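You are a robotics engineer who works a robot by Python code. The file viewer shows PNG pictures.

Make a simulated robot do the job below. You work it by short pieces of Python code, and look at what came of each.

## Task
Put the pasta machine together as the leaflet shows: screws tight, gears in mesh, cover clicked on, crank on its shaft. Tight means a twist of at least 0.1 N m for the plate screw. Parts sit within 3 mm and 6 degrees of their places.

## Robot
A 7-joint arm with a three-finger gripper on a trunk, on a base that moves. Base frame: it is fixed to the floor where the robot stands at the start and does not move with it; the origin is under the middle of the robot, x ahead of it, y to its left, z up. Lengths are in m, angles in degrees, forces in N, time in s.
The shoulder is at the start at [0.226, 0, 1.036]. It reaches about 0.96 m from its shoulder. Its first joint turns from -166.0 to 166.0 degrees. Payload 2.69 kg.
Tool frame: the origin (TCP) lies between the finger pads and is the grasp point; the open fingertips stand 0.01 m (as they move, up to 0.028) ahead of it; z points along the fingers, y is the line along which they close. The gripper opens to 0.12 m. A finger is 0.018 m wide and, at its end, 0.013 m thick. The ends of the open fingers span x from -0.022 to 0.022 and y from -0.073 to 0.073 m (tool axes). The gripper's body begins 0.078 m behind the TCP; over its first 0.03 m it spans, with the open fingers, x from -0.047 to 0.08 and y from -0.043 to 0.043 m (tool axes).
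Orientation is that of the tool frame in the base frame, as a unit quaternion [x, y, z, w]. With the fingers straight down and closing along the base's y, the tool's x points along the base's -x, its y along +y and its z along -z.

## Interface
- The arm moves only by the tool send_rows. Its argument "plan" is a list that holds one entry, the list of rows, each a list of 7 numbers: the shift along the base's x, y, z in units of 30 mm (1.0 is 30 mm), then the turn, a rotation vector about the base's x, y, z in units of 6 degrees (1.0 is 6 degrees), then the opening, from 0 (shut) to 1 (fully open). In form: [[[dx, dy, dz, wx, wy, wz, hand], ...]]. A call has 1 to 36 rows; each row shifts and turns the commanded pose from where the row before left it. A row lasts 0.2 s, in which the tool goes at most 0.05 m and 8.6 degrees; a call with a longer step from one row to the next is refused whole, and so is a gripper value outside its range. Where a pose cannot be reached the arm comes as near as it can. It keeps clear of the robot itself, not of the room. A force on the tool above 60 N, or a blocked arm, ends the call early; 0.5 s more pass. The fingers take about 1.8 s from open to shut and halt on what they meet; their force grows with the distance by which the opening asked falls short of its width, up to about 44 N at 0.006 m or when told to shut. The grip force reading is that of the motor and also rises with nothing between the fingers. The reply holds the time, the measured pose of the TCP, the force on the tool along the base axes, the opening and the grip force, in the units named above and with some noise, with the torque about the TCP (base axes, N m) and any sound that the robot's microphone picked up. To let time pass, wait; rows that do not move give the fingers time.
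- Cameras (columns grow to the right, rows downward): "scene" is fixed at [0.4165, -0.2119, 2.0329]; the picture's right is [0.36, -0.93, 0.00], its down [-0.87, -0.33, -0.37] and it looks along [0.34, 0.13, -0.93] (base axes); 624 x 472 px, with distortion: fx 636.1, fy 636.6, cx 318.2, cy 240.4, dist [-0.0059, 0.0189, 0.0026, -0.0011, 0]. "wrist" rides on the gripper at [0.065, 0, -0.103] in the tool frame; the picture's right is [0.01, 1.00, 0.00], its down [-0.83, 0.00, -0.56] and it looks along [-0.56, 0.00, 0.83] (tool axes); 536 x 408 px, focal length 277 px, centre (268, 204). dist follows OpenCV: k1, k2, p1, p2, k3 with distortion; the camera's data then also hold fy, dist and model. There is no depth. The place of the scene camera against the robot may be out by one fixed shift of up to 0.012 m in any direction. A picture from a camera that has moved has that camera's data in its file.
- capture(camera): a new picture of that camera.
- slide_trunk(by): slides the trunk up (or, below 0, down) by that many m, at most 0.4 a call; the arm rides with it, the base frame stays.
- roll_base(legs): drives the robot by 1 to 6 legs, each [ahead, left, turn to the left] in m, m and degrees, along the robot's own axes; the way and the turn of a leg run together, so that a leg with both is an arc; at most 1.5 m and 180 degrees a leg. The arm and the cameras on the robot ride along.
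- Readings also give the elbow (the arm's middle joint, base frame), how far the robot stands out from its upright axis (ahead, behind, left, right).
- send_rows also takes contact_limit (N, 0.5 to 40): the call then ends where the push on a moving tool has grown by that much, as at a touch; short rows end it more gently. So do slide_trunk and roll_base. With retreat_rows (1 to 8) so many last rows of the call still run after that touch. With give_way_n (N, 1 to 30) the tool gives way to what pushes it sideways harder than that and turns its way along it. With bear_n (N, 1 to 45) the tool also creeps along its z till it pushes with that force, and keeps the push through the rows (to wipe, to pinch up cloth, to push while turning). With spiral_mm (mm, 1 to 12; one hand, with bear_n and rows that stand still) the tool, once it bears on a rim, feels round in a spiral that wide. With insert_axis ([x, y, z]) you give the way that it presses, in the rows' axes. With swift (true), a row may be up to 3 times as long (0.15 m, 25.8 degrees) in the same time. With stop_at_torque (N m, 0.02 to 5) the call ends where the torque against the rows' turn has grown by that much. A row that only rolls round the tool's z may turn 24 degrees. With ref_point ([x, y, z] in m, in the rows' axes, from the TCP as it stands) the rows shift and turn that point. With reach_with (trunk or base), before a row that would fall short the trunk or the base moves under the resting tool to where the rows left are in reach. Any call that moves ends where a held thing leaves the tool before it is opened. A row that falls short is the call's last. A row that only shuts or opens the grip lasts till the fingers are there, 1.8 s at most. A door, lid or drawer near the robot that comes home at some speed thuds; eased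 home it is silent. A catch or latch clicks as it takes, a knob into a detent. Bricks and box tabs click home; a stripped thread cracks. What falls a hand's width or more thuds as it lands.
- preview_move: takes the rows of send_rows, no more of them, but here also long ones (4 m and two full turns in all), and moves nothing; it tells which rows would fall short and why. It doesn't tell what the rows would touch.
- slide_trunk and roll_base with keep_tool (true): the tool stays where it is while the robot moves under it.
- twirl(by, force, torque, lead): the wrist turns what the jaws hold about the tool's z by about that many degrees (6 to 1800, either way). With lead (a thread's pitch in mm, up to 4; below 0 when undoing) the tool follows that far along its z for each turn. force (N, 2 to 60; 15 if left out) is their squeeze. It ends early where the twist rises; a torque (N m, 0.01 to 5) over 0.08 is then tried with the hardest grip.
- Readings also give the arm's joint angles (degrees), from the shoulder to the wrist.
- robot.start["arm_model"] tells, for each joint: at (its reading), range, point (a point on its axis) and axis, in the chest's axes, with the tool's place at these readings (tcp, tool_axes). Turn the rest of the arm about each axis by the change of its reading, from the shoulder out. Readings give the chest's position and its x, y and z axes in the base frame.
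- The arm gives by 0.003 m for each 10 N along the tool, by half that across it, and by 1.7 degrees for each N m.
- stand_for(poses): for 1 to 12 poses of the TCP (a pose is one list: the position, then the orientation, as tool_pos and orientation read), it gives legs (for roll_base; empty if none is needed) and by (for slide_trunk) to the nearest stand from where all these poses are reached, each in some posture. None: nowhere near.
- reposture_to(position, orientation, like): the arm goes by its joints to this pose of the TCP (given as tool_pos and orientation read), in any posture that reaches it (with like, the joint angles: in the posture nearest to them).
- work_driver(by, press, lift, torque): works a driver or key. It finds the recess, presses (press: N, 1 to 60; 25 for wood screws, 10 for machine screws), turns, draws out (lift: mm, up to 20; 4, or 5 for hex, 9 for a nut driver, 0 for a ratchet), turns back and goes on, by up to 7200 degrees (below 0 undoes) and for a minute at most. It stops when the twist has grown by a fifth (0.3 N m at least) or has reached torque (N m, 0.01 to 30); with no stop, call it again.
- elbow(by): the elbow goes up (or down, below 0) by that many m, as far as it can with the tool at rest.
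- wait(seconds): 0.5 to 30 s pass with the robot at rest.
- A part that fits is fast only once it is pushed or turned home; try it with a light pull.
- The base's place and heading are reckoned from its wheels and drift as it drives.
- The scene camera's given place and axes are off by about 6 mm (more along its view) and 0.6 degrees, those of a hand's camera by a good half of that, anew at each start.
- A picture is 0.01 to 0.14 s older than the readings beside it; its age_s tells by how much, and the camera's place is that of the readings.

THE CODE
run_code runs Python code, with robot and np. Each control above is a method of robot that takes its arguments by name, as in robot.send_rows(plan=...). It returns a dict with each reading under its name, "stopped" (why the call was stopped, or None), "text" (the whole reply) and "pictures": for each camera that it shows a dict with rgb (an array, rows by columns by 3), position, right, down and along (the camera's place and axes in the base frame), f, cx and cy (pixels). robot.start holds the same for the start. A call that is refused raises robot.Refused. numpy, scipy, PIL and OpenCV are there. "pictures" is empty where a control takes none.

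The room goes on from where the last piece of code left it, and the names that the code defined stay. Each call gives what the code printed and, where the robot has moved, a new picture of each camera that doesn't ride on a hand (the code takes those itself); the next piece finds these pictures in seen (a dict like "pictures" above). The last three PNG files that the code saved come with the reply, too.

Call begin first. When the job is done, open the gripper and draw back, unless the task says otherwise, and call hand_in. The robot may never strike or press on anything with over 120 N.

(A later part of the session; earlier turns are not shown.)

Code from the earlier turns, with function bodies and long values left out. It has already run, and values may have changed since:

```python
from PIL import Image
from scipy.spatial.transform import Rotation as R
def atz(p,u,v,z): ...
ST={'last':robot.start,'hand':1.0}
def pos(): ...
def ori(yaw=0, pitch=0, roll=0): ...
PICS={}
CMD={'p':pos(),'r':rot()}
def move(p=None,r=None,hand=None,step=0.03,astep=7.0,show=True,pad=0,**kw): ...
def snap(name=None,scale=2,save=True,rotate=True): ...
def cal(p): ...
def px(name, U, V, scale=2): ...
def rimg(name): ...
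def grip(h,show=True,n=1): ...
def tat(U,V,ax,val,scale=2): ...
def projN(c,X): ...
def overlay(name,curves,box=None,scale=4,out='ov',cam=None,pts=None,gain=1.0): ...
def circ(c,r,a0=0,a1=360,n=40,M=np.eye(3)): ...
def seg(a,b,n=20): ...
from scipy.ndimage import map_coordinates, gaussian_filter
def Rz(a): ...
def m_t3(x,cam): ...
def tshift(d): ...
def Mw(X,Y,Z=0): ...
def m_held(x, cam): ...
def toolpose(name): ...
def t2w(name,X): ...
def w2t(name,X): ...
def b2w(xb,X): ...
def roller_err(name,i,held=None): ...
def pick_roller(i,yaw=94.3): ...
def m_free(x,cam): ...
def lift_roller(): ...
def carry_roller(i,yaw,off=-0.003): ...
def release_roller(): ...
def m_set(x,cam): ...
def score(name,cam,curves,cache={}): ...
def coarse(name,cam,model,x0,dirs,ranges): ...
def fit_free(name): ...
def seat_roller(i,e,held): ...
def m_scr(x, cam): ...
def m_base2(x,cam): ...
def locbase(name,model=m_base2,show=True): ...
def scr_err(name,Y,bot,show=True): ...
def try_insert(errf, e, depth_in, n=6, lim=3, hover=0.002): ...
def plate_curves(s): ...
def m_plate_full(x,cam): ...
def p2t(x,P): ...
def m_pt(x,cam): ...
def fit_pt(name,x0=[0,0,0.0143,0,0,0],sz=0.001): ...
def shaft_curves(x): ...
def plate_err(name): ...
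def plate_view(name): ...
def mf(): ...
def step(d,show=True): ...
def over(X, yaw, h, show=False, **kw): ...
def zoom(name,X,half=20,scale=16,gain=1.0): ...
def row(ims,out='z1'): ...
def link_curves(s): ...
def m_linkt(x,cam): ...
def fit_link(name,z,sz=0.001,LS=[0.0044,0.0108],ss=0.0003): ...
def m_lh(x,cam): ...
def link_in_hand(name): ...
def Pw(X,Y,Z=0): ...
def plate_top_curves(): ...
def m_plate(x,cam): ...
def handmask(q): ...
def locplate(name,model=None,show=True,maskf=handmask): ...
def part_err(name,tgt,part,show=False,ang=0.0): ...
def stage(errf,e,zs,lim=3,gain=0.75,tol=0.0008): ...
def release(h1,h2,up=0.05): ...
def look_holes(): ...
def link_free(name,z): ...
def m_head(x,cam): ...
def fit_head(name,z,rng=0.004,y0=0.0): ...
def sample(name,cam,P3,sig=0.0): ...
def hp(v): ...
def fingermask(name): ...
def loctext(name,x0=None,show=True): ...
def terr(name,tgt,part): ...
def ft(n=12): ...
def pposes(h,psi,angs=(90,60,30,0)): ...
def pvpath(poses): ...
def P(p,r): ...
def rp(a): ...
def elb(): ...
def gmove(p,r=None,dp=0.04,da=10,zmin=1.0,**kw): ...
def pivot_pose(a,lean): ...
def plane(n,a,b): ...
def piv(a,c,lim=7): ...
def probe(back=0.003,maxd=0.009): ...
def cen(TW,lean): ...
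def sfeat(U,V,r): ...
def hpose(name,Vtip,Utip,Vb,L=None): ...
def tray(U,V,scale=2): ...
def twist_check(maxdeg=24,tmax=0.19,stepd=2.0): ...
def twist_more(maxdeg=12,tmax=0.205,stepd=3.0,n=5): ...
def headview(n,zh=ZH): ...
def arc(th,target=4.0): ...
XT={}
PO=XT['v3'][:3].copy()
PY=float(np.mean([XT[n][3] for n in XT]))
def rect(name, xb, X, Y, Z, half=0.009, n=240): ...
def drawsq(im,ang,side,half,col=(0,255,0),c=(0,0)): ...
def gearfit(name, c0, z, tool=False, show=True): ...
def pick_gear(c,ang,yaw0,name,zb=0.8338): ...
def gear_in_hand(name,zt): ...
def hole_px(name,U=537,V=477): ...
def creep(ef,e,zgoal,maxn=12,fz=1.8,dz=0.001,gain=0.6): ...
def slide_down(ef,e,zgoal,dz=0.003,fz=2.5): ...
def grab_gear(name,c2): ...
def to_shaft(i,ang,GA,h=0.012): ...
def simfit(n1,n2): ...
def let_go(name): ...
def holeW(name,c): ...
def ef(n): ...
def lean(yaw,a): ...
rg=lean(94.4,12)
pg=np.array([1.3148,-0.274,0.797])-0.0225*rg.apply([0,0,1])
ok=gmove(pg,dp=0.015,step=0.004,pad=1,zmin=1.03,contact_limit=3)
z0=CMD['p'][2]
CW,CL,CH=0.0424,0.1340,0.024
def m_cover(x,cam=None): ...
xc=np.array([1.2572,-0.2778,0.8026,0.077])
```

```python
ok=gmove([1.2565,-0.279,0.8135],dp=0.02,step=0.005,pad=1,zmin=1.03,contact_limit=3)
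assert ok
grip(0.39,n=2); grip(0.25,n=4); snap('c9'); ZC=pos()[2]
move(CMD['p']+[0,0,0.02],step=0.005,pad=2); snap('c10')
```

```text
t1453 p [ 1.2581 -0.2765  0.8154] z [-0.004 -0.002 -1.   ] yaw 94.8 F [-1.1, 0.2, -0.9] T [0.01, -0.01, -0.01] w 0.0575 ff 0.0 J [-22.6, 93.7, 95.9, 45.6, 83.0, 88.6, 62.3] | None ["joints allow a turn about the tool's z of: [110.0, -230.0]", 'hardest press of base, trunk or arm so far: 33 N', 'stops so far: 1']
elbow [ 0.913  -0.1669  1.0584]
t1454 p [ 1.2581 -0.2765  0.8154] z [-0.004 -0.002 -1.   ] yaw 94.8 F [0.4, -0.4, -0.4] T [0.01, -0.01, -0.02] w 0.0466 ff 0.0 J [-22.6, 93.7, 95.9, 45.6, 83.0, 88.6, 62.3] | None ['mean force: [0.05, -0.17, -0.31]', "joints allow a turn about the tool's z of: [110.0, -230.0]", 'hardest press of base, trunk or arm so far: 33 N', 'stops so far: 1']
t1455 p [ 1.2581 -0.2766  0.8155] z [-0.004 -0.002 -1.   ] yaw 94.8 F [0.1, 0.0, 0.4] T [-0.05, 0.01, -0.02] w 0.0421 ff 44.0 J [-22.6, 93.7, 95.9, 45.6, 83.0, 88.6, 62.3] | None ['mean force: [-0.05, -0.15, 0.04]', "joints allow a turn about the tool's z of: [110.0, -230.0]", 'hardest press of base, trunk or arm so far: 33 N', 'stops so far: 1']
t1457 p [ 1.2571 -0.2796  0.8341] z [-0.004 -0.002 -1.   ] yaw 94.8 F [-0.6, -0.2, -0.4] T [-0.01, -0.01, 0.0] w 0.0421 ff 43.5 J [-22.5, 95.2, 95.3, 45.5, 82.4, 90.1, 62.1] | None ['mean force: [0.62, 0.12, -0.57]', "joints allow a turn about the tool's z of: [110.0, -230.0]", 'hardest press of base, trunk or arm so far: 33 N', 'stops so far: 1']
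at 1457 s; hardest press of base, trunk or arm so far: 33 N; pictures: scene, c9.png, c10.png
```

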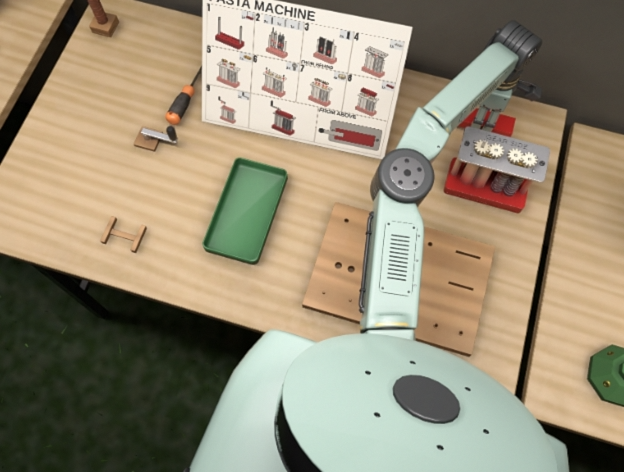

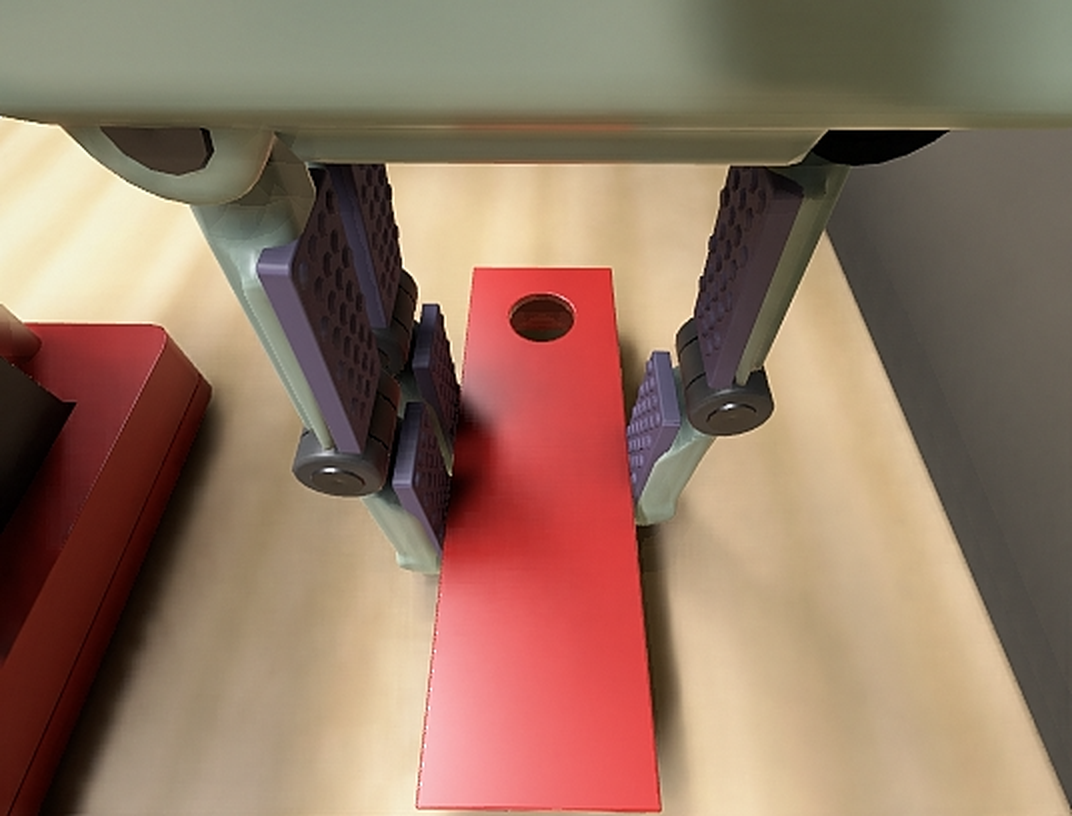

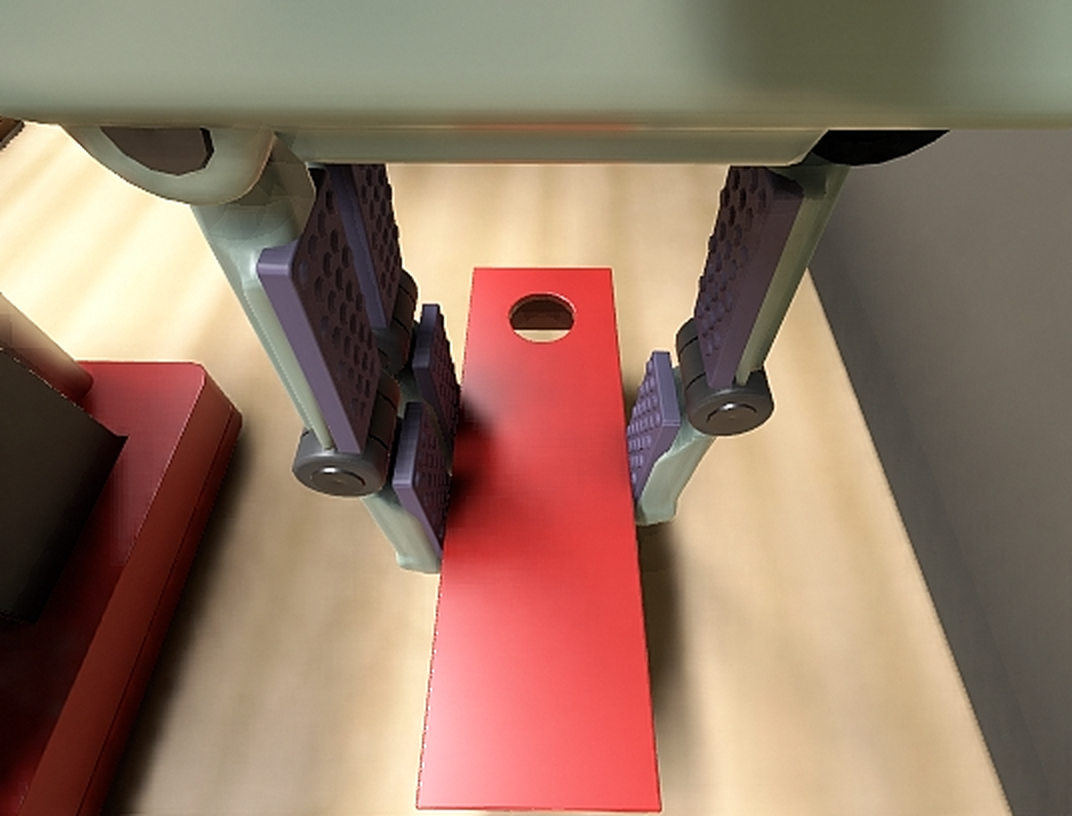

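```python
cs=[(474,268),(611,268.3),(661,811),(416,808)]
for z in (0.011,0.012,0.013):
    Q=np.array([tat(U,V,2,z) for U,V in cs]); print(z,Q.mean(0),'W',np.linalg.norm(Q[0]-Q[1]).round(4),np.linalg.norm(Q[2]-Q[3]).round(4),'L',np.linalg.norm(Q[0]-Q[3]).round(4),np.linalg.norm(Q[1]-Q[2]).round(4),'hole',tat(542,317.5,2,z))
Q=np.array([tat(U,V,2,0.012) for U,V in cs]); CC=Q.mean(0); dv=(Q[2]+Q[3]-Q[0]-Q[1])/2; CA=np.degrees(np.arctan2(dv[1],dv[0])); print(CC,CA)
CB=CC+[0,0,0.024]
gmove([1.22,-0.29,0.90],dp=0.04,zmin=1.03)
gmove([1.215,-0.30,1.03],dp=0.04,zmin=1.03)
r=ori(90+np.degrees(PY)+CA,0)
gmove([1.11,-0.333,1.03],r,dp=0.04,pad=2); snap('c11')
xt,c=loctext('c11'); xb,_=locplate('c11')
```

```text
0.011 [0.0013 0.0001 0.011 ] W 0.041 0.041 L 0.1313 0.1316 hole [-0.0444 -0.      0.011 ]
0.012 [0.0008 0.0001 0.012 ] W 0.0414 0.0413 L 0.1324 0.1328 hole [-0.0453 -0.      0.012 ]
0.013 [0.0002 0.0001 0.013 ] W 0.0418 0.0417 L 0.1336 0.1339 hole [-0.0463 -0.0001  0.013 ]
[0.0008 0.0001 0.012 ] 0.26920520730440467
t1458 p [ 1.2199 -0.2894  0.9019] z [-0.006 -0.003 -1.   ] yaw 94.8 F [-0.7, -0.8, -0.7] T [0.02, 0.0, -0.01] w 0.0421 ff 43.4 J [-28.8, 101.1, 92.0, 59.1, 79.2, 94.2, 54.5] | None ["joints allow a turn about the tool's z of: [110.0, -230.0]", 'hardest press of base, trunk or arm so far: 33 N', 'stops so far: 1']
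elbow [ 0.8931 -0.1331  1.1079]
t1463 p [ 1.2153 -0.2982  1.0291] z [-0.006 -0.003 -1.   ] yaw 94.8 F [-0.2, 0.2, -0.9] T [0.0, 0.0, 0.04] w 0.0421 ff 44.4 J [-23.0, 110.5, 88.4, 47.0, 75.5, 105.1, 58.7] | None ["joints allow a turn about the tool's z of: [110.0, -230.0]", 'hardest press of base, trunk or arm so far: 33 N', 'stops so far: 1']
elbow [ 0.8889 -0.1762  1.1646]
t1465 p [ 1.1104 -0.3335  1.0307] z [-0.006 -0.003 -1.   ] yaw 94.8 F [-0.2, -0.5, -0.6] T [0.01, -0.01, 0.02] w 0.0421 ff 44.1 J [-38.0, 112.6, 81.1, 80.8, 68.4, 101.8, 38.1] | None ['mean force: [-0.28, 0.05, -0.12]', "joints allow a turn about the tool's z of: [130.0, -210.0]", 'hardest press of base, trunk or arm so far: 33 N', 'stops so far: 1']
elbow [ 0.8477 -0.0986  1.1808]
fit n 12 med 0.23 inl 0.92 x*1e3 [1109.6 -333.3  929.4   74.2    0.     0. ] sd [0.4 2.  0.7 4.7 2.  2. ]
at 1465 s; hardest press of base, trunk or arm so far: 33 N; pictures: scene, c11.png
```

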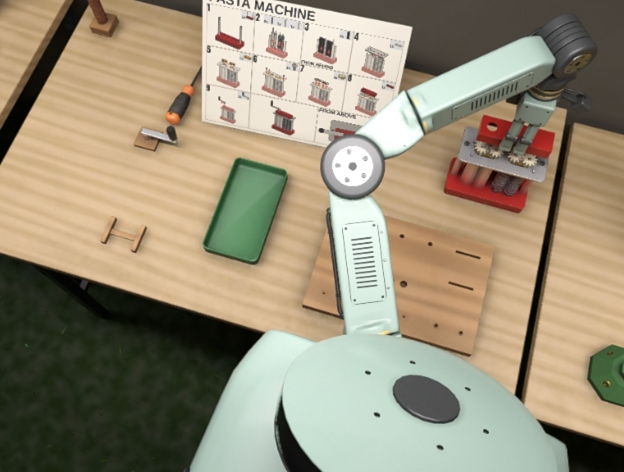

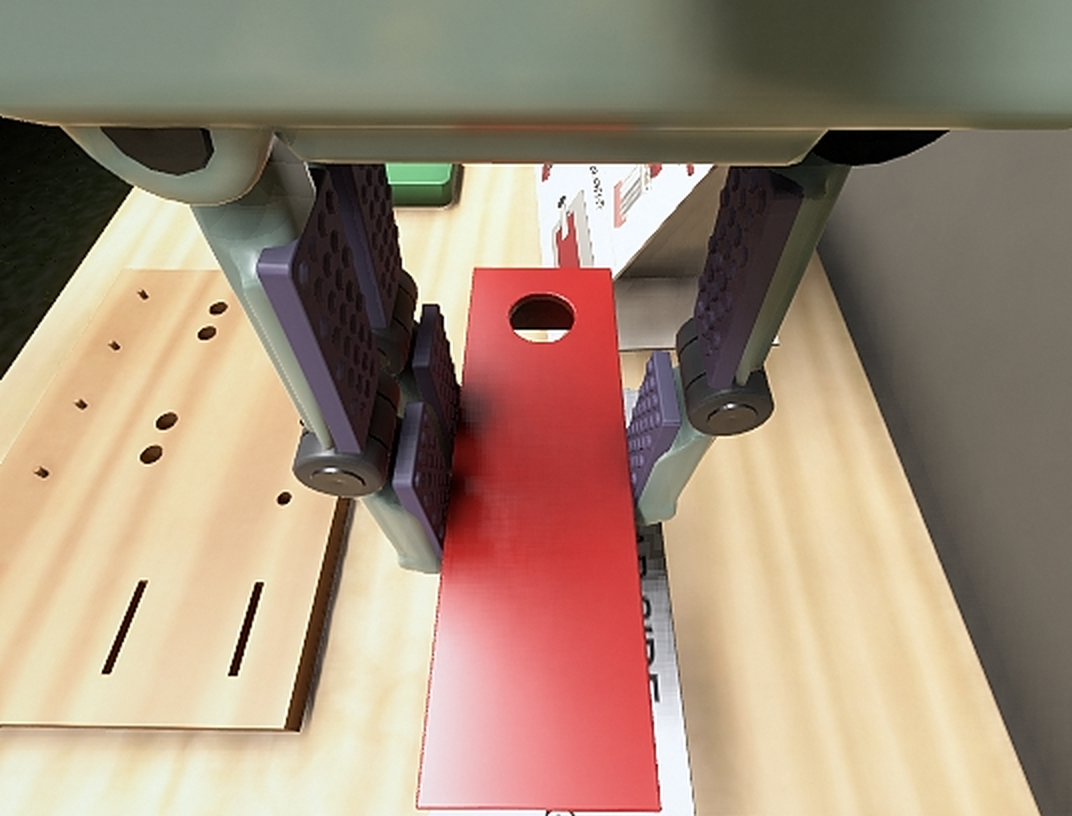

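```python
CB=np.array([0.0002,0.0001,0.037])
gmove([1.075,-0.315,1.02],pad=2); snap('c12')
xt,c=loctext('c12')
overlay('c12',[np.array([b2w(xt,[0.008,-0.0747,0.0037])]),np.array([b2w(xt,[0.015,-0.0605,0.0035])]),np.array([b2w(xt,[0.0472,-0.085,0]),b2w(xt,[0.0472,0.085,0])])],scale=2)
```

```text
t1467 p [ 1.0755 -0.3115  1.0206] z [-0.006 -0.003 -1.   ] yaw 94.8 F [0.3, -0.5, -0.1] T [-0.04, 0.0, -0.03] w 0.0421 ff 43.8 J [-45.3, 112.1, 78.6, 90.8, 67.1, 100.3, 35.1] | None ['mean force: [-0.37, 0.25, -0.62]', "joints allow a turn about the tool's z of: [140.0, -210.0]", 'hardest press of base, trunk or arm so far: 33 N', 'stops so far: 1']
elbow [ 0.8264 -0.0627  1.1812]
text [1109.5 -332.8  929.3   73.4    0.     0. ] ncc 0.96 vis 0.90
at 1467 s; hardest press of base, trunk or arm so far: 33 N; pictures: scene, c12.png, ov.png
```

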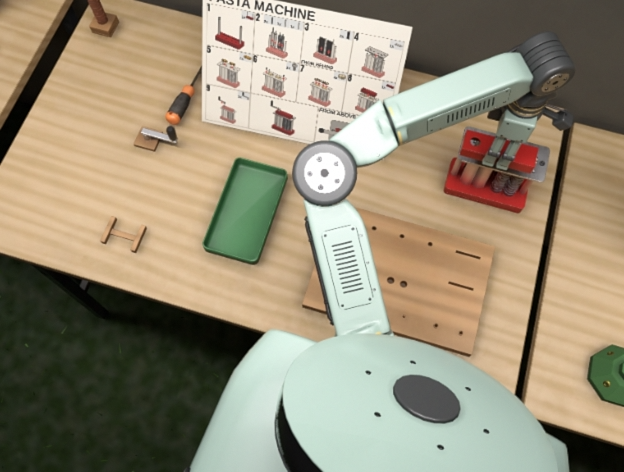

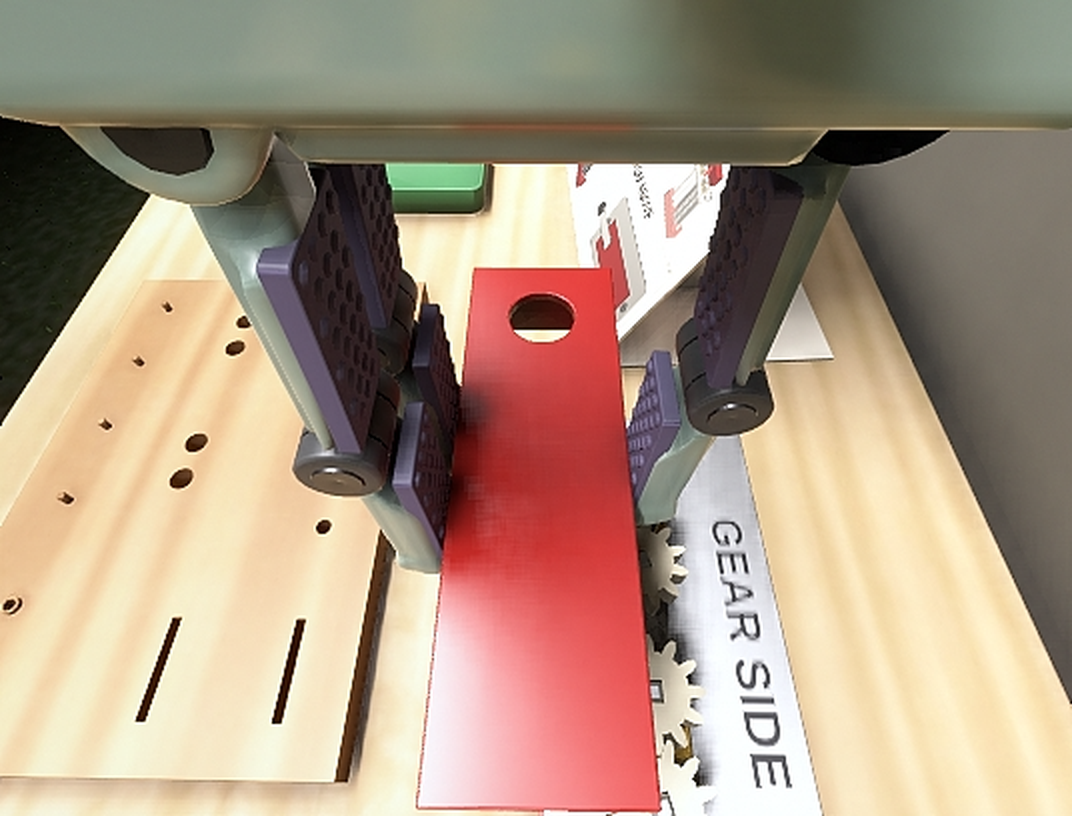

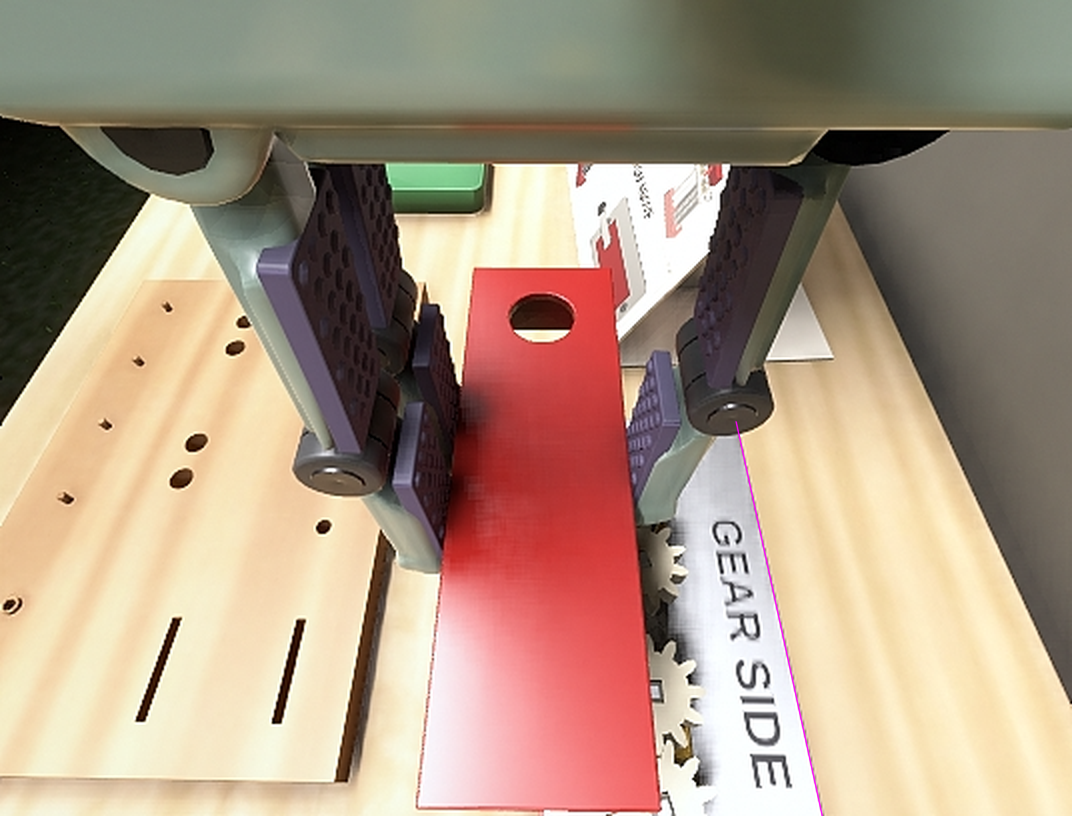

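```python
def inplate(n,U,V,z):
    xt,_=loctext(n,show=False); X=atz(*px(n,U,V),xt[2]+z); return ((X-xt[:3])@Rz(xt[3])*1000).round(1)
for n,pts in dict(g26=[(349,566),(718,569),(330,666),(737,670)],g17=[(474,669),(605,669)],g18=[(493,696),(592,696)],v2=[(326,599),(730,605),(301,715),(751,721)],v3=[(494,434),(573,434)]).items():
    print(n,[inplate(n,U,V,0.0035)[:2] for U,V in pts])
Image.fromarray(np.hstack([rect('g18',loctext('g18',show=False)[0],X,-0.0605,0.002,half=0.008,n=400) for X in (0.015,-0.015)]+[rect('v2',XT['v2'],X,0.0605,0.002,half=0.008,n=400) for X in (0.015,-0.015)])).save('c1.png')
PO=(PO+xt[:3])/2; PO[2]=0.9294
r=ori(90+np.degrees(PY)+CA-0.3,0)
p=b2w(np.r_[PO,PY,0,0],[0,0,0])-r.apply(CB)
gmove(np.r_[p[:2],1.02],r)
gmove(p+[0,0,0.026],step=0.004,pad=2,contact_limit=2.5); snap('c13'); xt,c=loctext('c13')
```

```text
g26 [array([15.1, 61.7]), array([ 15. , -60.1]), array([-15.2,  61.4]), array([-15.4, -60.5])]
g17 [array([-15.4, -60.2]), array([ 14.8, -60. ])]
g18 [array([-15.4, -60.3]), array([ 15. , -60.1])]
v2 [array([15.7, 61.1]), array([ 15.3, -60.1]), array([-14.9,  61.1]), array([-15. , -60.2])]
v3 [array([-15.2,  60.9]), array([15.2, 61.2])]
t1468 p [ 1.1118 -0.3308  1.0196] z [-0.004  0.004 -1.   ] yaw 94.1 F [-0.8, -0.5, -2.1] T [0.01, 0.05, -0.04] w 0.0421 ff 42.9 J [-38.4, 111.8, 81.6, 81.9, 69.1, 101.0, 38.3] | None ["joints allow a turn about the tool's z of: [130.0, -210.0]", 'hardest press of base, trunk or arm so far: 33 N', 'stops so far: 1']
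elbow [ 0.8496 -0.0946  1.1734]
t1470 p [ 1.1106 -0.3319  0.9918] z [-0.004  0.004 -1.   ] yaw 94.3 F [-0.2, 0.1, -0.9] T [-0.01, 0.0, 0.01] w 0.0421 ff 44.2 J [-39.1, 109.9, 82.9, 84.7, 70.6, 98.6, 37.2] | None ['mean force: [0.11, -0.25, -0.88]', "joints allow a turn about the tool's z of: [130.0, -210.0]", 'hardest press of base, trunk or arm so far: 33 N', 'stops so far: 1']
elbow [ 0.8533 -0.0884  1.1616]
text [1110.  -333.   929.5   76.5    0.     0. ] ncc 0.69 vis 0.20
at 1470 s; hardest press of base, trunk or arm so far: 33 N; pictures: scene, c1.png, c13.png
```

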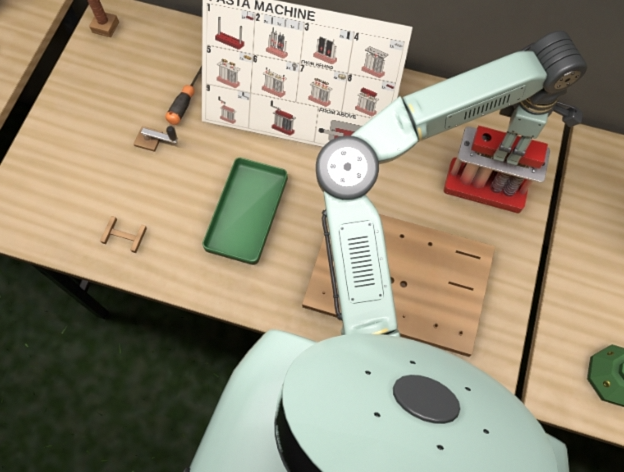

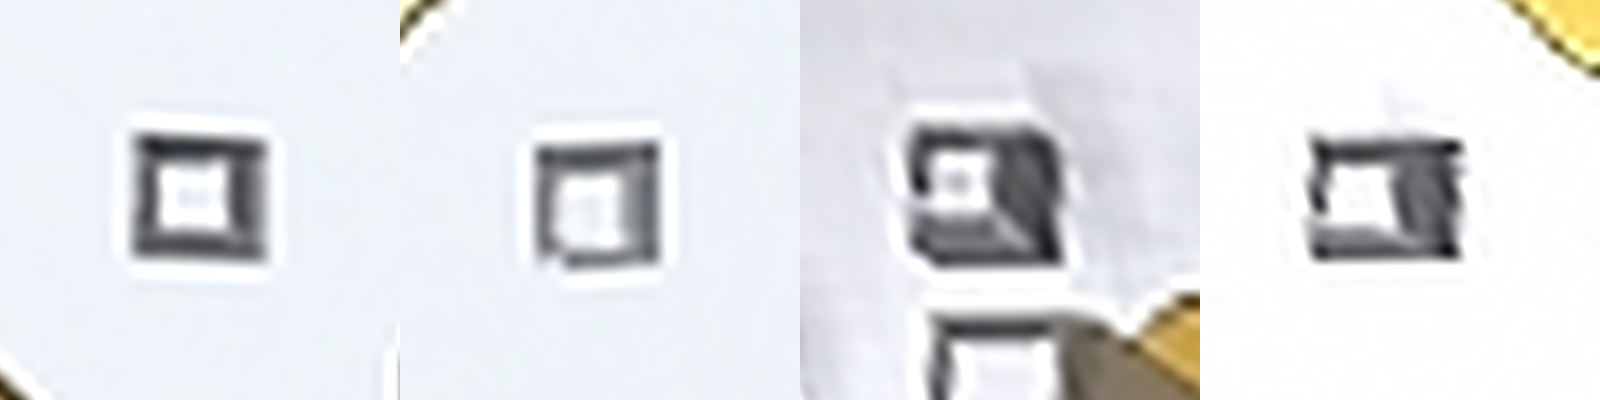

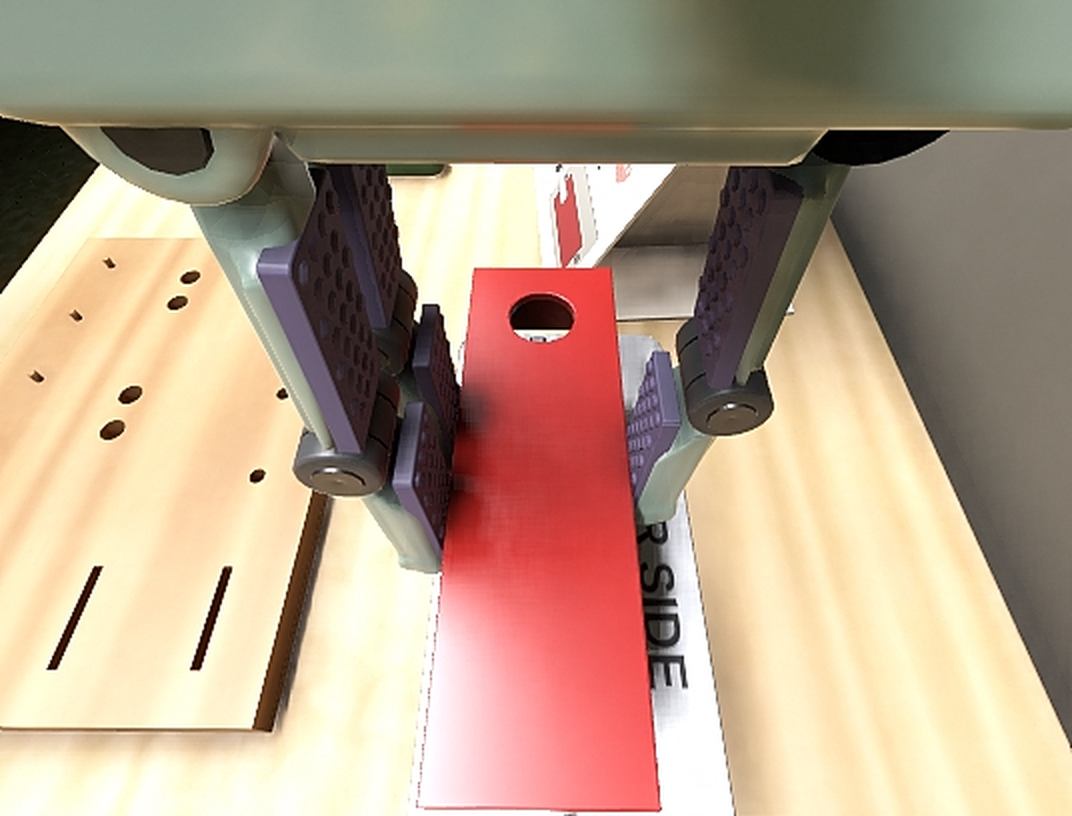

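```python
_fm=fingermask
def covermask(name):
    yy,xx=np.mgrid[:408,:536]; edge=(611+(2*yy-268)*50/543)/2
    return (xx>edge+1.0)&(yy>268)
def loc_c(name,show=False):
    global fingermask
    fingermask=covermask
    try: x,c=loctext(name,show=show)
    finally: fingermask=_fm
    return x,c
def edge_yaw(name,zp):
    # right edge of the plate, in the tool frame
    a=rimg(name); g=a[...,2]-0.8*a[...,0]*0; pts=[]
    xt=np.r_[PO,PY,0,0]; c=cal(PICS[name])
    for Y in np.linspace(-0.062,-0.005,20):
        q=projN(c,np.array([b2w(xt,[0.0472,Y,0])]))[0]
        if q[1]>404: continue
        xs=np.arange(-5,5.01,0.1)+q[0]; v=map_coordinates(g,[np.full(len(xs),q[1]-.5),xs-.5],order=3); k=np.argmin(np.gradient(v))
        pts.append(w2t(name,atz(*px(name,2*xs[k],2*q[1]),zp)))
    pts=np.array(pts); m,b=np.polyfit(pts[:,0],pts[:,1],1); return np.degrees(np.arctan(m)),b
def efc(n):
    xt,c=loc_c(n); e=b2w(xt,[0,0.0005,0])-t2w(n,CB); ya,b=edge_yaw(n,xt[2])
    print('target-part mm',(e*1000).round(1),'ncc %.2f'%c,'edge yaw-CA %.2f'%(ya-CA),'edge off %.1f'%(-b*1000-47.2)); return e
e=efc('c13')
```

```text
target-part mm [ -0.1  -0.4 -26. ] ncc 0.85 edge yaw-CA -0.36 edge off -0.2
at 1470 s; hardest press of base, trunk or arm so far: 33 N; pictures: none, as the robot has not moved
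```

```python
move(CMD['p'],R.from_euler('z',0.3,degrees=True)*CMD['r'],pad=2,show=False); snap('t',save=False); e=efc('t')
ok,e=stage(efc,e,[-0.019,-0.013,-0.007],tol=0.0005,lim=2.5)
snap('c14')
```

```text
target-part mm [ -0.2  -0.5 -25.7] ncc 0.86 edge yaw-CA 0.02 edge off -0.3
target-part mm [  0.4   0.9 -19.5] ncc 0.86 edge yaw-CA 0.10 edge off 0.4
   F [0.05, 0.02, -0.05] [0.0, 0.03, -0.02] 
target-part mm [  0.7  -0.1 -19.1] ncc 0.86 edge yaw-CA 0.16 edge off 0.7
target-part mm [ -0.3  -0.4 -19.3] ncc 0.84 edge yaw-CA 0.07 edge off -0.3
target-part mm [ -0.2  -0.3 -13.8] ncc 0.86 edge yaw-CA 0.12 edge off -0.2
   F [-0.15, -0.06, -0.42] [-0.01, 0.01, -0.03] 
target-part mm [-0.5  0.8 -6.5] ncc 0.91 edge yaw-CA 0.10 edge off -0.6
   F [0.26, -0.07, -0.41] [-0.01, -0.01, 0.0]
at 1476 s; hardest press of base, trunk or arm so far: 33 N; pictures: scene, c14.png
```

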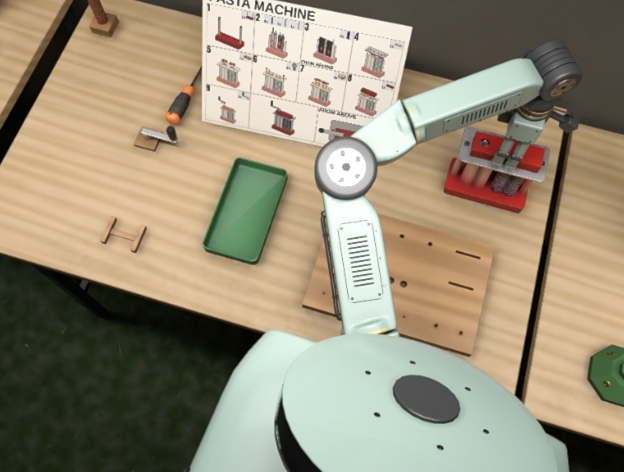

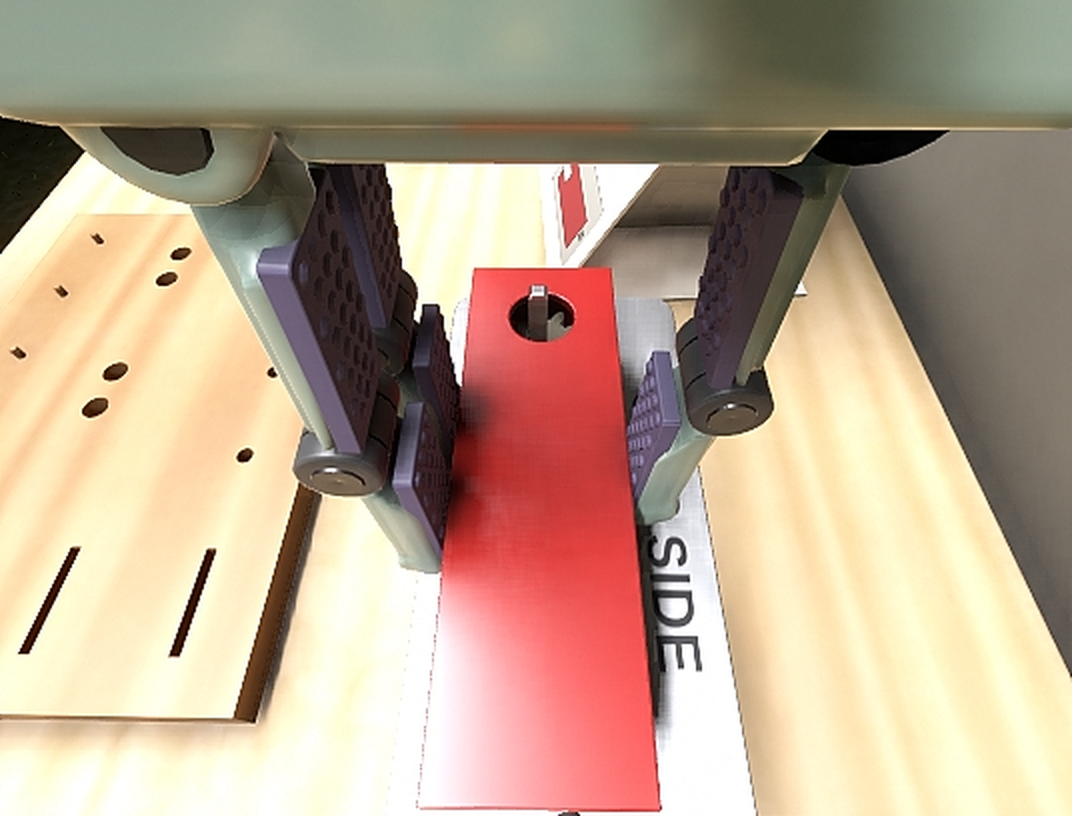

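```python
KNOWN=('time_s','tool_pos','orientation','force','mean force','torque','grip_width','finger_force','joint angles','elbow','joints allow','trunk travel','robot x','stands out','chest','hardest press','stops so far')
def extra(): return [l for l in ST['last']['text'].split('\n') if not l.startswith(KNOWN)]
for i in range(10):
    corr=0.6*e[:2] if np.hypot(*e[:2])>0.0003 else np.zeros(2)
    f=step([corr[0],corr[1],-0.001],show=False); T=ST['last']['torque']; ex=extra(); snap('t',save=False); e=efc('t'); print('    F',f,'T',T,ex)
    if f[2]>2 or np.hypot(*f[:2])>2: break
snap('c15')
```

```text
target-part mm [-0.2 -0.  -5.5] ncc 0.85 edge yaw-CA 0.14 edge off -0.3
    F [ 0.25  0.09 -0.99] T [-0.03, 0.01, 0.03] []
target-part mm [-0.2 -0.  -5.5] ncc 0.84 edge yaw-CA 0.15 edge off -0.3
    F [ 0.02 -0.03 -0.14] T [0.01, 0.0, -0.02] []
target-part mm [-0.2 -0.8 -3.9] ncc 0.77 edge yaw-CA -0.31 edge off -0.4
    F [-1.89 -0.61  0.27] T [-0.07, 0.07, -0.12] []
target-part mm [ 0.1  0.1 -3.6] ncc 0.87 edge yaw-CA 0.09 edge off 0.1
    F [-1.95  0.34  0.07] T [0.0, 0.05, -0.07] []
target-part mm [ 0.1 -0.1 -1.9] ncc 0.74 edge yaw-CA -0.14 edge off -0.3
    F [-1.2   0.05  0.07] T [-0.02, 0.02, -0.05] []
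target-part mm [ 0.2 -0.2 -1.4] ncc 0.84 edge yaw-CA -0.14 edge off -0.1
    F [-1.99  2.72  0.15] T [-0.15, 0.06, -0.09] ['heard: snap']
at 1482 s; hardest press of base, trunk or arm so far: 33 N; pictures: scene, c15.png
```

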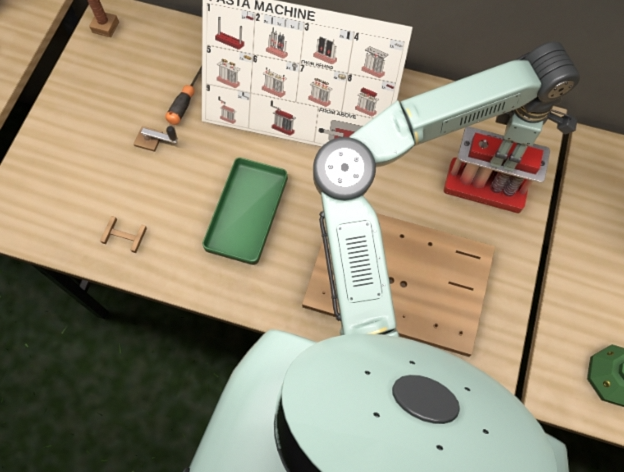

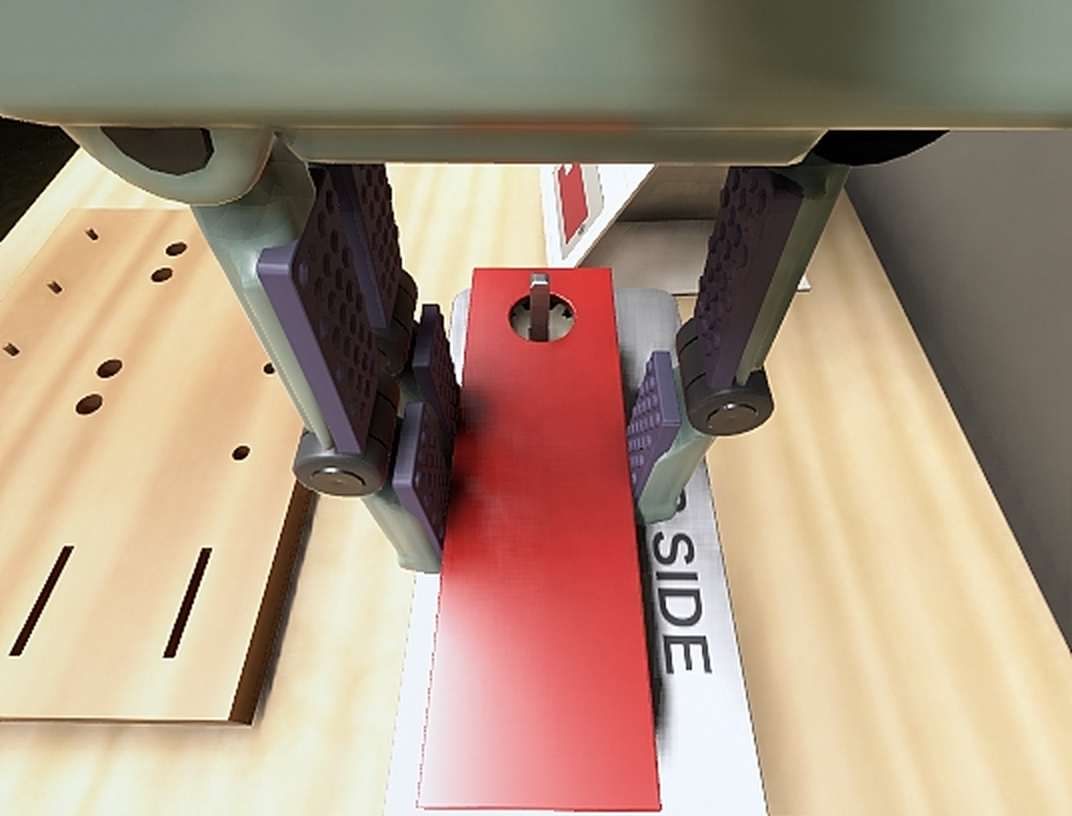

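```python
import inspect
r=robot.wait(seconds=0.5)
print(r['text'])
```

```text
time_s: 1482.2
tool_pos: [1.111, -0.3314, 0.9669]
orientation: [0.736, -0.677, -0.001, 0.001]
force: [-2.4, 2.6, -1.7]
mean force: [-2.11, 2.9, 0.54]
torque: [-0.08, 0.01, -0.09]
grip_width: 0.0421
finger_force: 43.6
joint angles: [-39.6, 108.1, 84.4, 86.6, 72.0, 96.5, 36.0]
elbow: [0.8548, -0.0854, 1.151]
trunk travel left (down, up): [-0.614, -0.001]
robot x, y, heading: [0.34, -0.2696, -0.4]
stands out: [0.822, 0.306, 0.306, 0.306]
chest position: [0.4663, -0.272, 1.0371]
chest axes: [[1.0, -0.0057, 0.0002], [0.0057, 1.0, -0.0002], [-0.0002, 0.0002, 1.0]]
hardest press of base, trunk or arm so far: 33 N
stops so far: 1
at 1482 s; hardest press of base, trunk or arm so far: 33 N; pictures: scene
```

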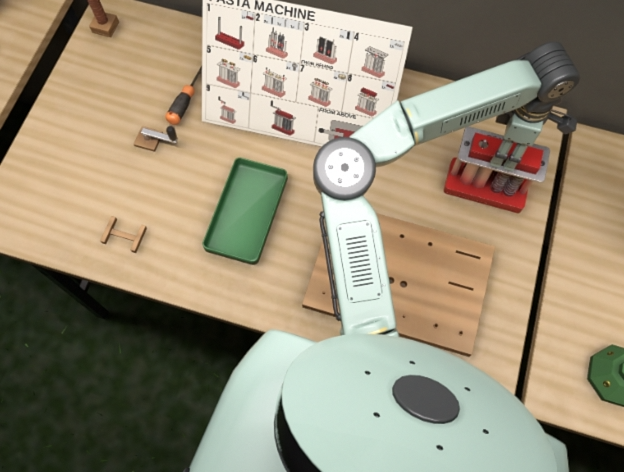

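```python
print(CMD['p'], ST['hand'])
f=step([-0.0003,0.0004,0]); print(extra())
for i in range(10):
    d=np.array([np.clip(f[0]*0.00012,-0.0004,0.0004),np.clip(f[1]*0.00012,-0.0004,0.0004),-0.0007])
    f=step(d); print(extra())
    if f[2]>12: break
```

```text
[ 1.1097 -0.3331  0.9667] 0.25
p [ 1.111  -0.3314  0.9669] F [-1.55  2.67  2.16] T [-0.11, 0.09, -0.09] 
[]
p [ 1.111  -0.3314  0.9669] F [0.29 0.55 2.19] T [-0.11, 0.05, -0.03] 
[]
p [ 1.1109 -0.3314  0.9669] F [3.1  0.75 4.89] T [-0.05, 0.08, -0.1] 
[]
p [ 1.111  -0.3314  0.9669] F [0.98 0.66 6.79] T [-0.04, 0.04, -0.09] 
[]
p [ 1.111  -0.3314  0.9669] F [1.31 0.52 8.32] T [-0.06, 0.11, -0.06] 
[]
p [ 1.111  -0.3314  0.9669] F [-1.08  0.58 10.19] T [-0.04, 0.06, -0.05] 
[]
p [ 1.1109 -0.3314  0.9669] F [ 2.21 -0.91 11.84] T [-0.02, 0.14, -0.04] 
[]
p [ 1.111  -0.3314  0.9669] F [-0.73 -0.12 12.4 ] T [-0.05, 0.09, -0.03] 
[]
at 1489 s; hardest press of base, trunk or arm so far: 33 N; pictures: scene
```

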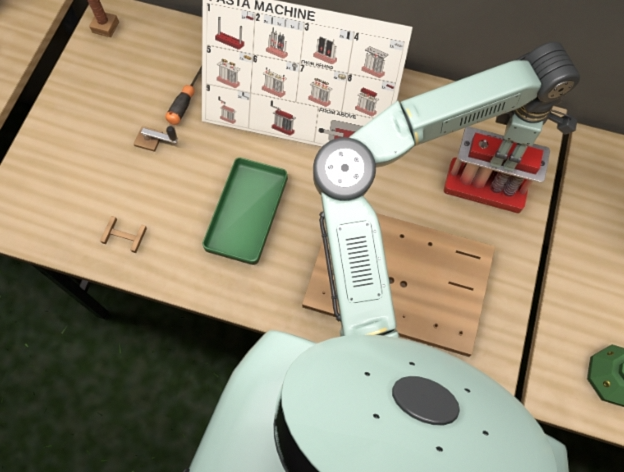

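```python
print(CMD['p'])
f=step([0,0,0.003])
for i in range(10):
    f=step([0,0,0.0006]); print(extra())
    if f[2]<-2.6: break
print(CMD['p'], ft(3))
```

```text
[ 1.11   -0.3321  0.9618]
p [ 1.111  -0.3314  0.9669] F [-1.75 -0.04  5.93] T [-0.04, 0.04, -0.05] 
p [ 1.111  -0.3314  0.9669] F [-1.66  0.15  6.13] T [-0.08, 0.05, -0.04] 
[]
p [ 1.111  -0.3314  0.9669] F [-1.31 -1.14  2.61] T [-0.06, 0.01, -0.04] 
[]
p [ 1.111  -0.3314  0.9669] F [-2.4  -0.96  2.17] T [-0.05, 0.04, -0.02] 
[]
p [ 1.111  -0.3314  0.9669] F [-2.69 -0.91  2.08] T [-0.05, 0.06, 0.02] 
[]
p [ 1.1111 -0.3314  0.9669] F [-2.98 -0.32  0.4 ] T [-0.05, 0.06, -0.03] 
[]
p [ 1.1111 -0.3314  0.9669] F [-2.95 -0.58 -1.84] T [-0.09, 0.04, -0.03] 
[]
p [ 1.1111 -0.3314  0.9669] F [-2.91 -0.85 -1.46] T [-0.07, 0.01, -0.06] 
[]
p [ 1.1111 -0.3314  0.9669] F [-3.59 -0.55 -5.47] T [-0.08, -0.04, -0.05] 
[]
[ 1.11   -0.3321  0.9696] (array([-3.4333, -0.9833, -5.7167]), array([-0.0867, -0.0433, -0.0467]), array([0.0027, 0.0119, 0.0054]))
at 1499 s; hardest press of base, trunk or arm so far: 33 N; pictures: scene
```

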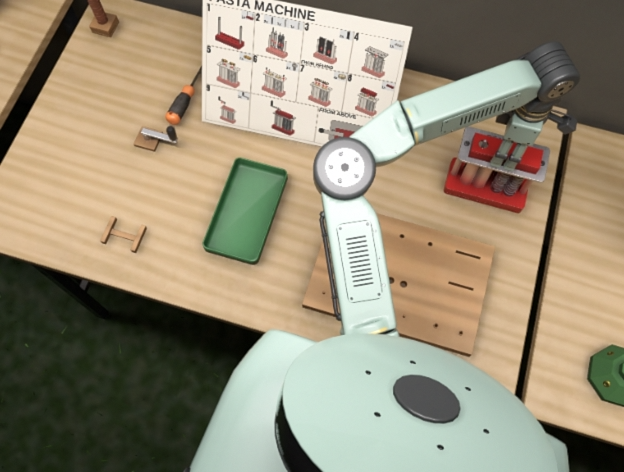

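```python
f=step([-0.0004,0,-0.0022])
print(ft(2))
grip(0.45); grip(0.45)
move(CMD['p']+[0,0,0.03],step=0.01,contact_limit=5)
move(CMD['p']+[0,0,0.05])
snap('cov_done')
```

```text
p [ 1.1111 -0.3314  0.9669] F [-0.58 -0.61 -1.96] T [-0.08, 0.03, -0.08] 
(array([-0.9  ,  0.085, -2.495]), array([-0.07,  0.02, -0.06]), array([0.0071, 0.0141, 0.0071]))
t1502 p [ 1.1111 -0.3314  0.9669] z [-0.003 -0.    -1.   ] yaw 94.6 F [-0.8, 0.6, 0.0] T [0.0, -0.01, 0.01] w 0.054 ff 0.1 J [-39.6, 108.1, 84.4, 86.7, 71.9, 96.5, 36.1] | None ['mean force: [-0.37, 0.11, -0.5]', "joints allow a turn about the tool's z of: [130.0, -210.0]", 'hardest press of base, trunk or arm so far: 33 N', 'stops so far: 1']
t1502 p [ 1.1111 -0.3314  0.9669] z [-0.003 -0.    -1.   ] yaw 94.6 F [-0.9, 0.7, 0.9] T [-0.02, -0.02, 0.02] w 0.054 ff 0.0 J [-39.6, 108.1, 84.4, 86.7, 71.9, 96.5, 36.0] | None ['mean force: [0.01, -0.45, 0.25]', "joints allow a turn about the tool's z of: [130.0, -210.0]", 'hardest press of base, trunk or arm so far: 33 N', 'stops so far: 1']
t1504 p [ 1.1103 -0.3304  0.9954] z [-0.003 -0.    -1.   ] yaw 94.6 F [0.2, 0.0, 0.4] T [-0.01, 0.0, 0.01] w 0.054 ff 0.0 J [-39.2, 110.1, 82.7, 84.3, 70.2, 98.9, 37.0] | None ["joints allow a turn about the tool's z of: [130.0, -210.0]", 'hardest press of base, trunk or arm so far: 33 N', 'stops so far: 1']
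t1504 p [ 1.1108 -0.332   1.0469] z [-0.003 -0.    -1.   ] yaw 94.6 F [-0.4, 0.3, 0.0] T [-0.02, -0.04, 0.03] w 0.054 ff 0.1 J [-37.3, 113.7, 80.3, 78.9, 67.8, 103.3, 38.8] | None ["joints allow a turn about the tool's z of: [130.0, -210.0]", 'hardest press of base, trunk or arm so far: 33 N', 'stops so far: 1']
at 1505 s; hardest press of base, trunk or arm so far: 33 N; pictures: scene, cov_done.png
```

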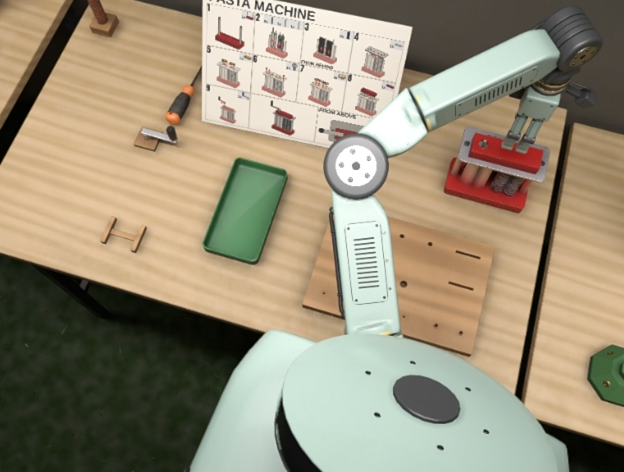

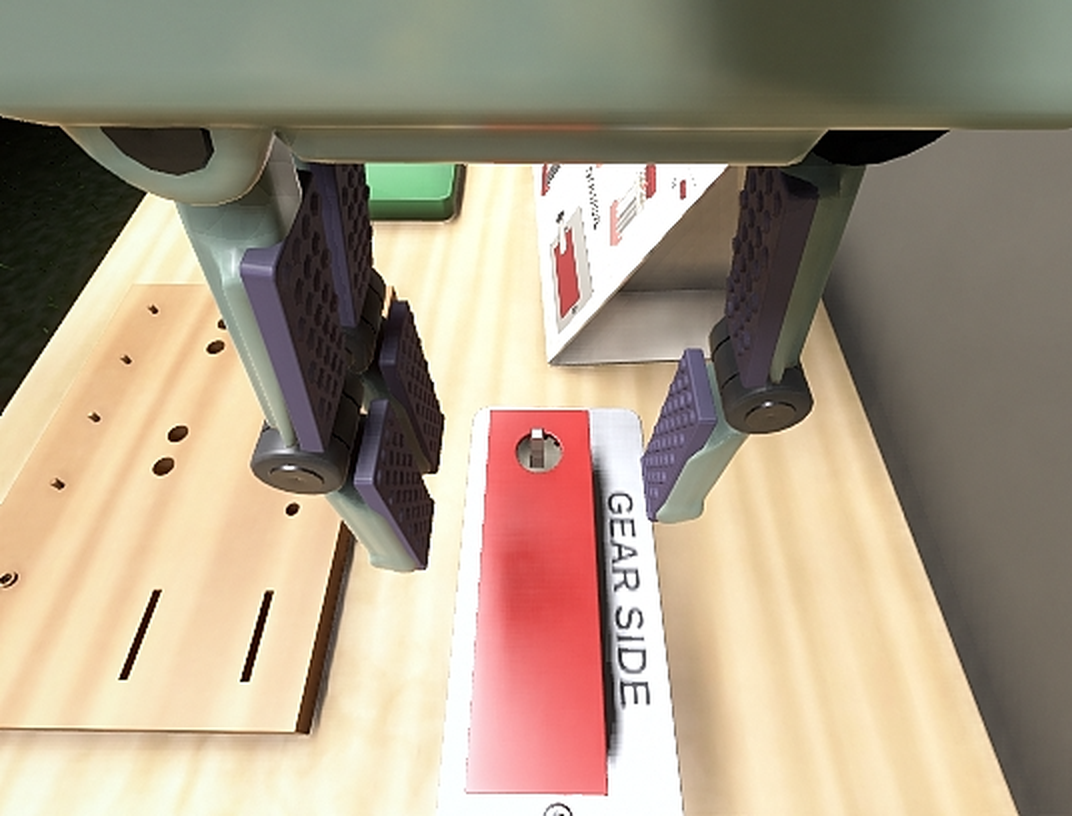

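```python
grip(0.9)
gmove([1.10,-0.30,1.03],ori(94.3,0)); snap('sh1')
xt,c=loctext('sh1')
gmove([1.09,-0.29,1.03],ori(4.3,0)); snap('sh2')
xt2,c=loctext('sh2')
```

```text
t1506 p [ 1.1111 -0.332   1.0468] z [-0.003 -0.    -1.   ] yaw 94.6 F [0.7, 0.6, 0.1] T [0.0, -0.01, 0.0] w 0.1074 ff 0.0 J [-37.3, 113.7, 80.4, 78.8, 67.8, 103.3, 38.9] | None ['mean force: [0.06, -0.21, 0.26]', "joints allow a turn about the tool's z of: [130.0, -210.0]", 'hardest press of base, trunk or arm so far: 33 N', 'stops so far: 1']
t1506 p [ 1.1013 -0.2985  1.0287] z [-0.003 -0.    -1.   ] yaw 94.6 F [-0.6, 0.1, 0.2] T [-0.03, 0.0, 0.01] w 0.1074 ff 0.1 J [-43.1, 112.1, 79.6, 83.9, 68.4, 101.9, 40.0] | None ["joints allow a turn about the tool's z of: [130.0, -210.0]", 'hardest press of base, trunk or arm so far: 33 N', 'stops so far: 1']
elbow [ 0.8341 -0.0725  1.1762]
text [1109.5 -333.3  929.3   73.6    0.     0. ] ncc 0.91 vis 0.58
t1514 p [ 1.0918 -0.2898  1.0301] z [ 0.  0. -1.] yaw 4.5 F [0.8, 0.7, 0.9] T [0.0, 0.04, 0.02] w 0.1074 ff 0.0 J [-44.4, 107.8, 74.3, 86.7, 72.5, 106.0, 127.9] | None ["joints allow a turn about the tool's z of: [40.0, -300.0]", 'hardest press of base, trunk or arm so far: 33 N', 'stops so far: 1']
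elbow [ 0.8357 -0.0601  1.1541]
at 1514 s; hardest press of base, trunk or arm so far: 33 N; pictures: scene, sh1.png, sh2.png
```

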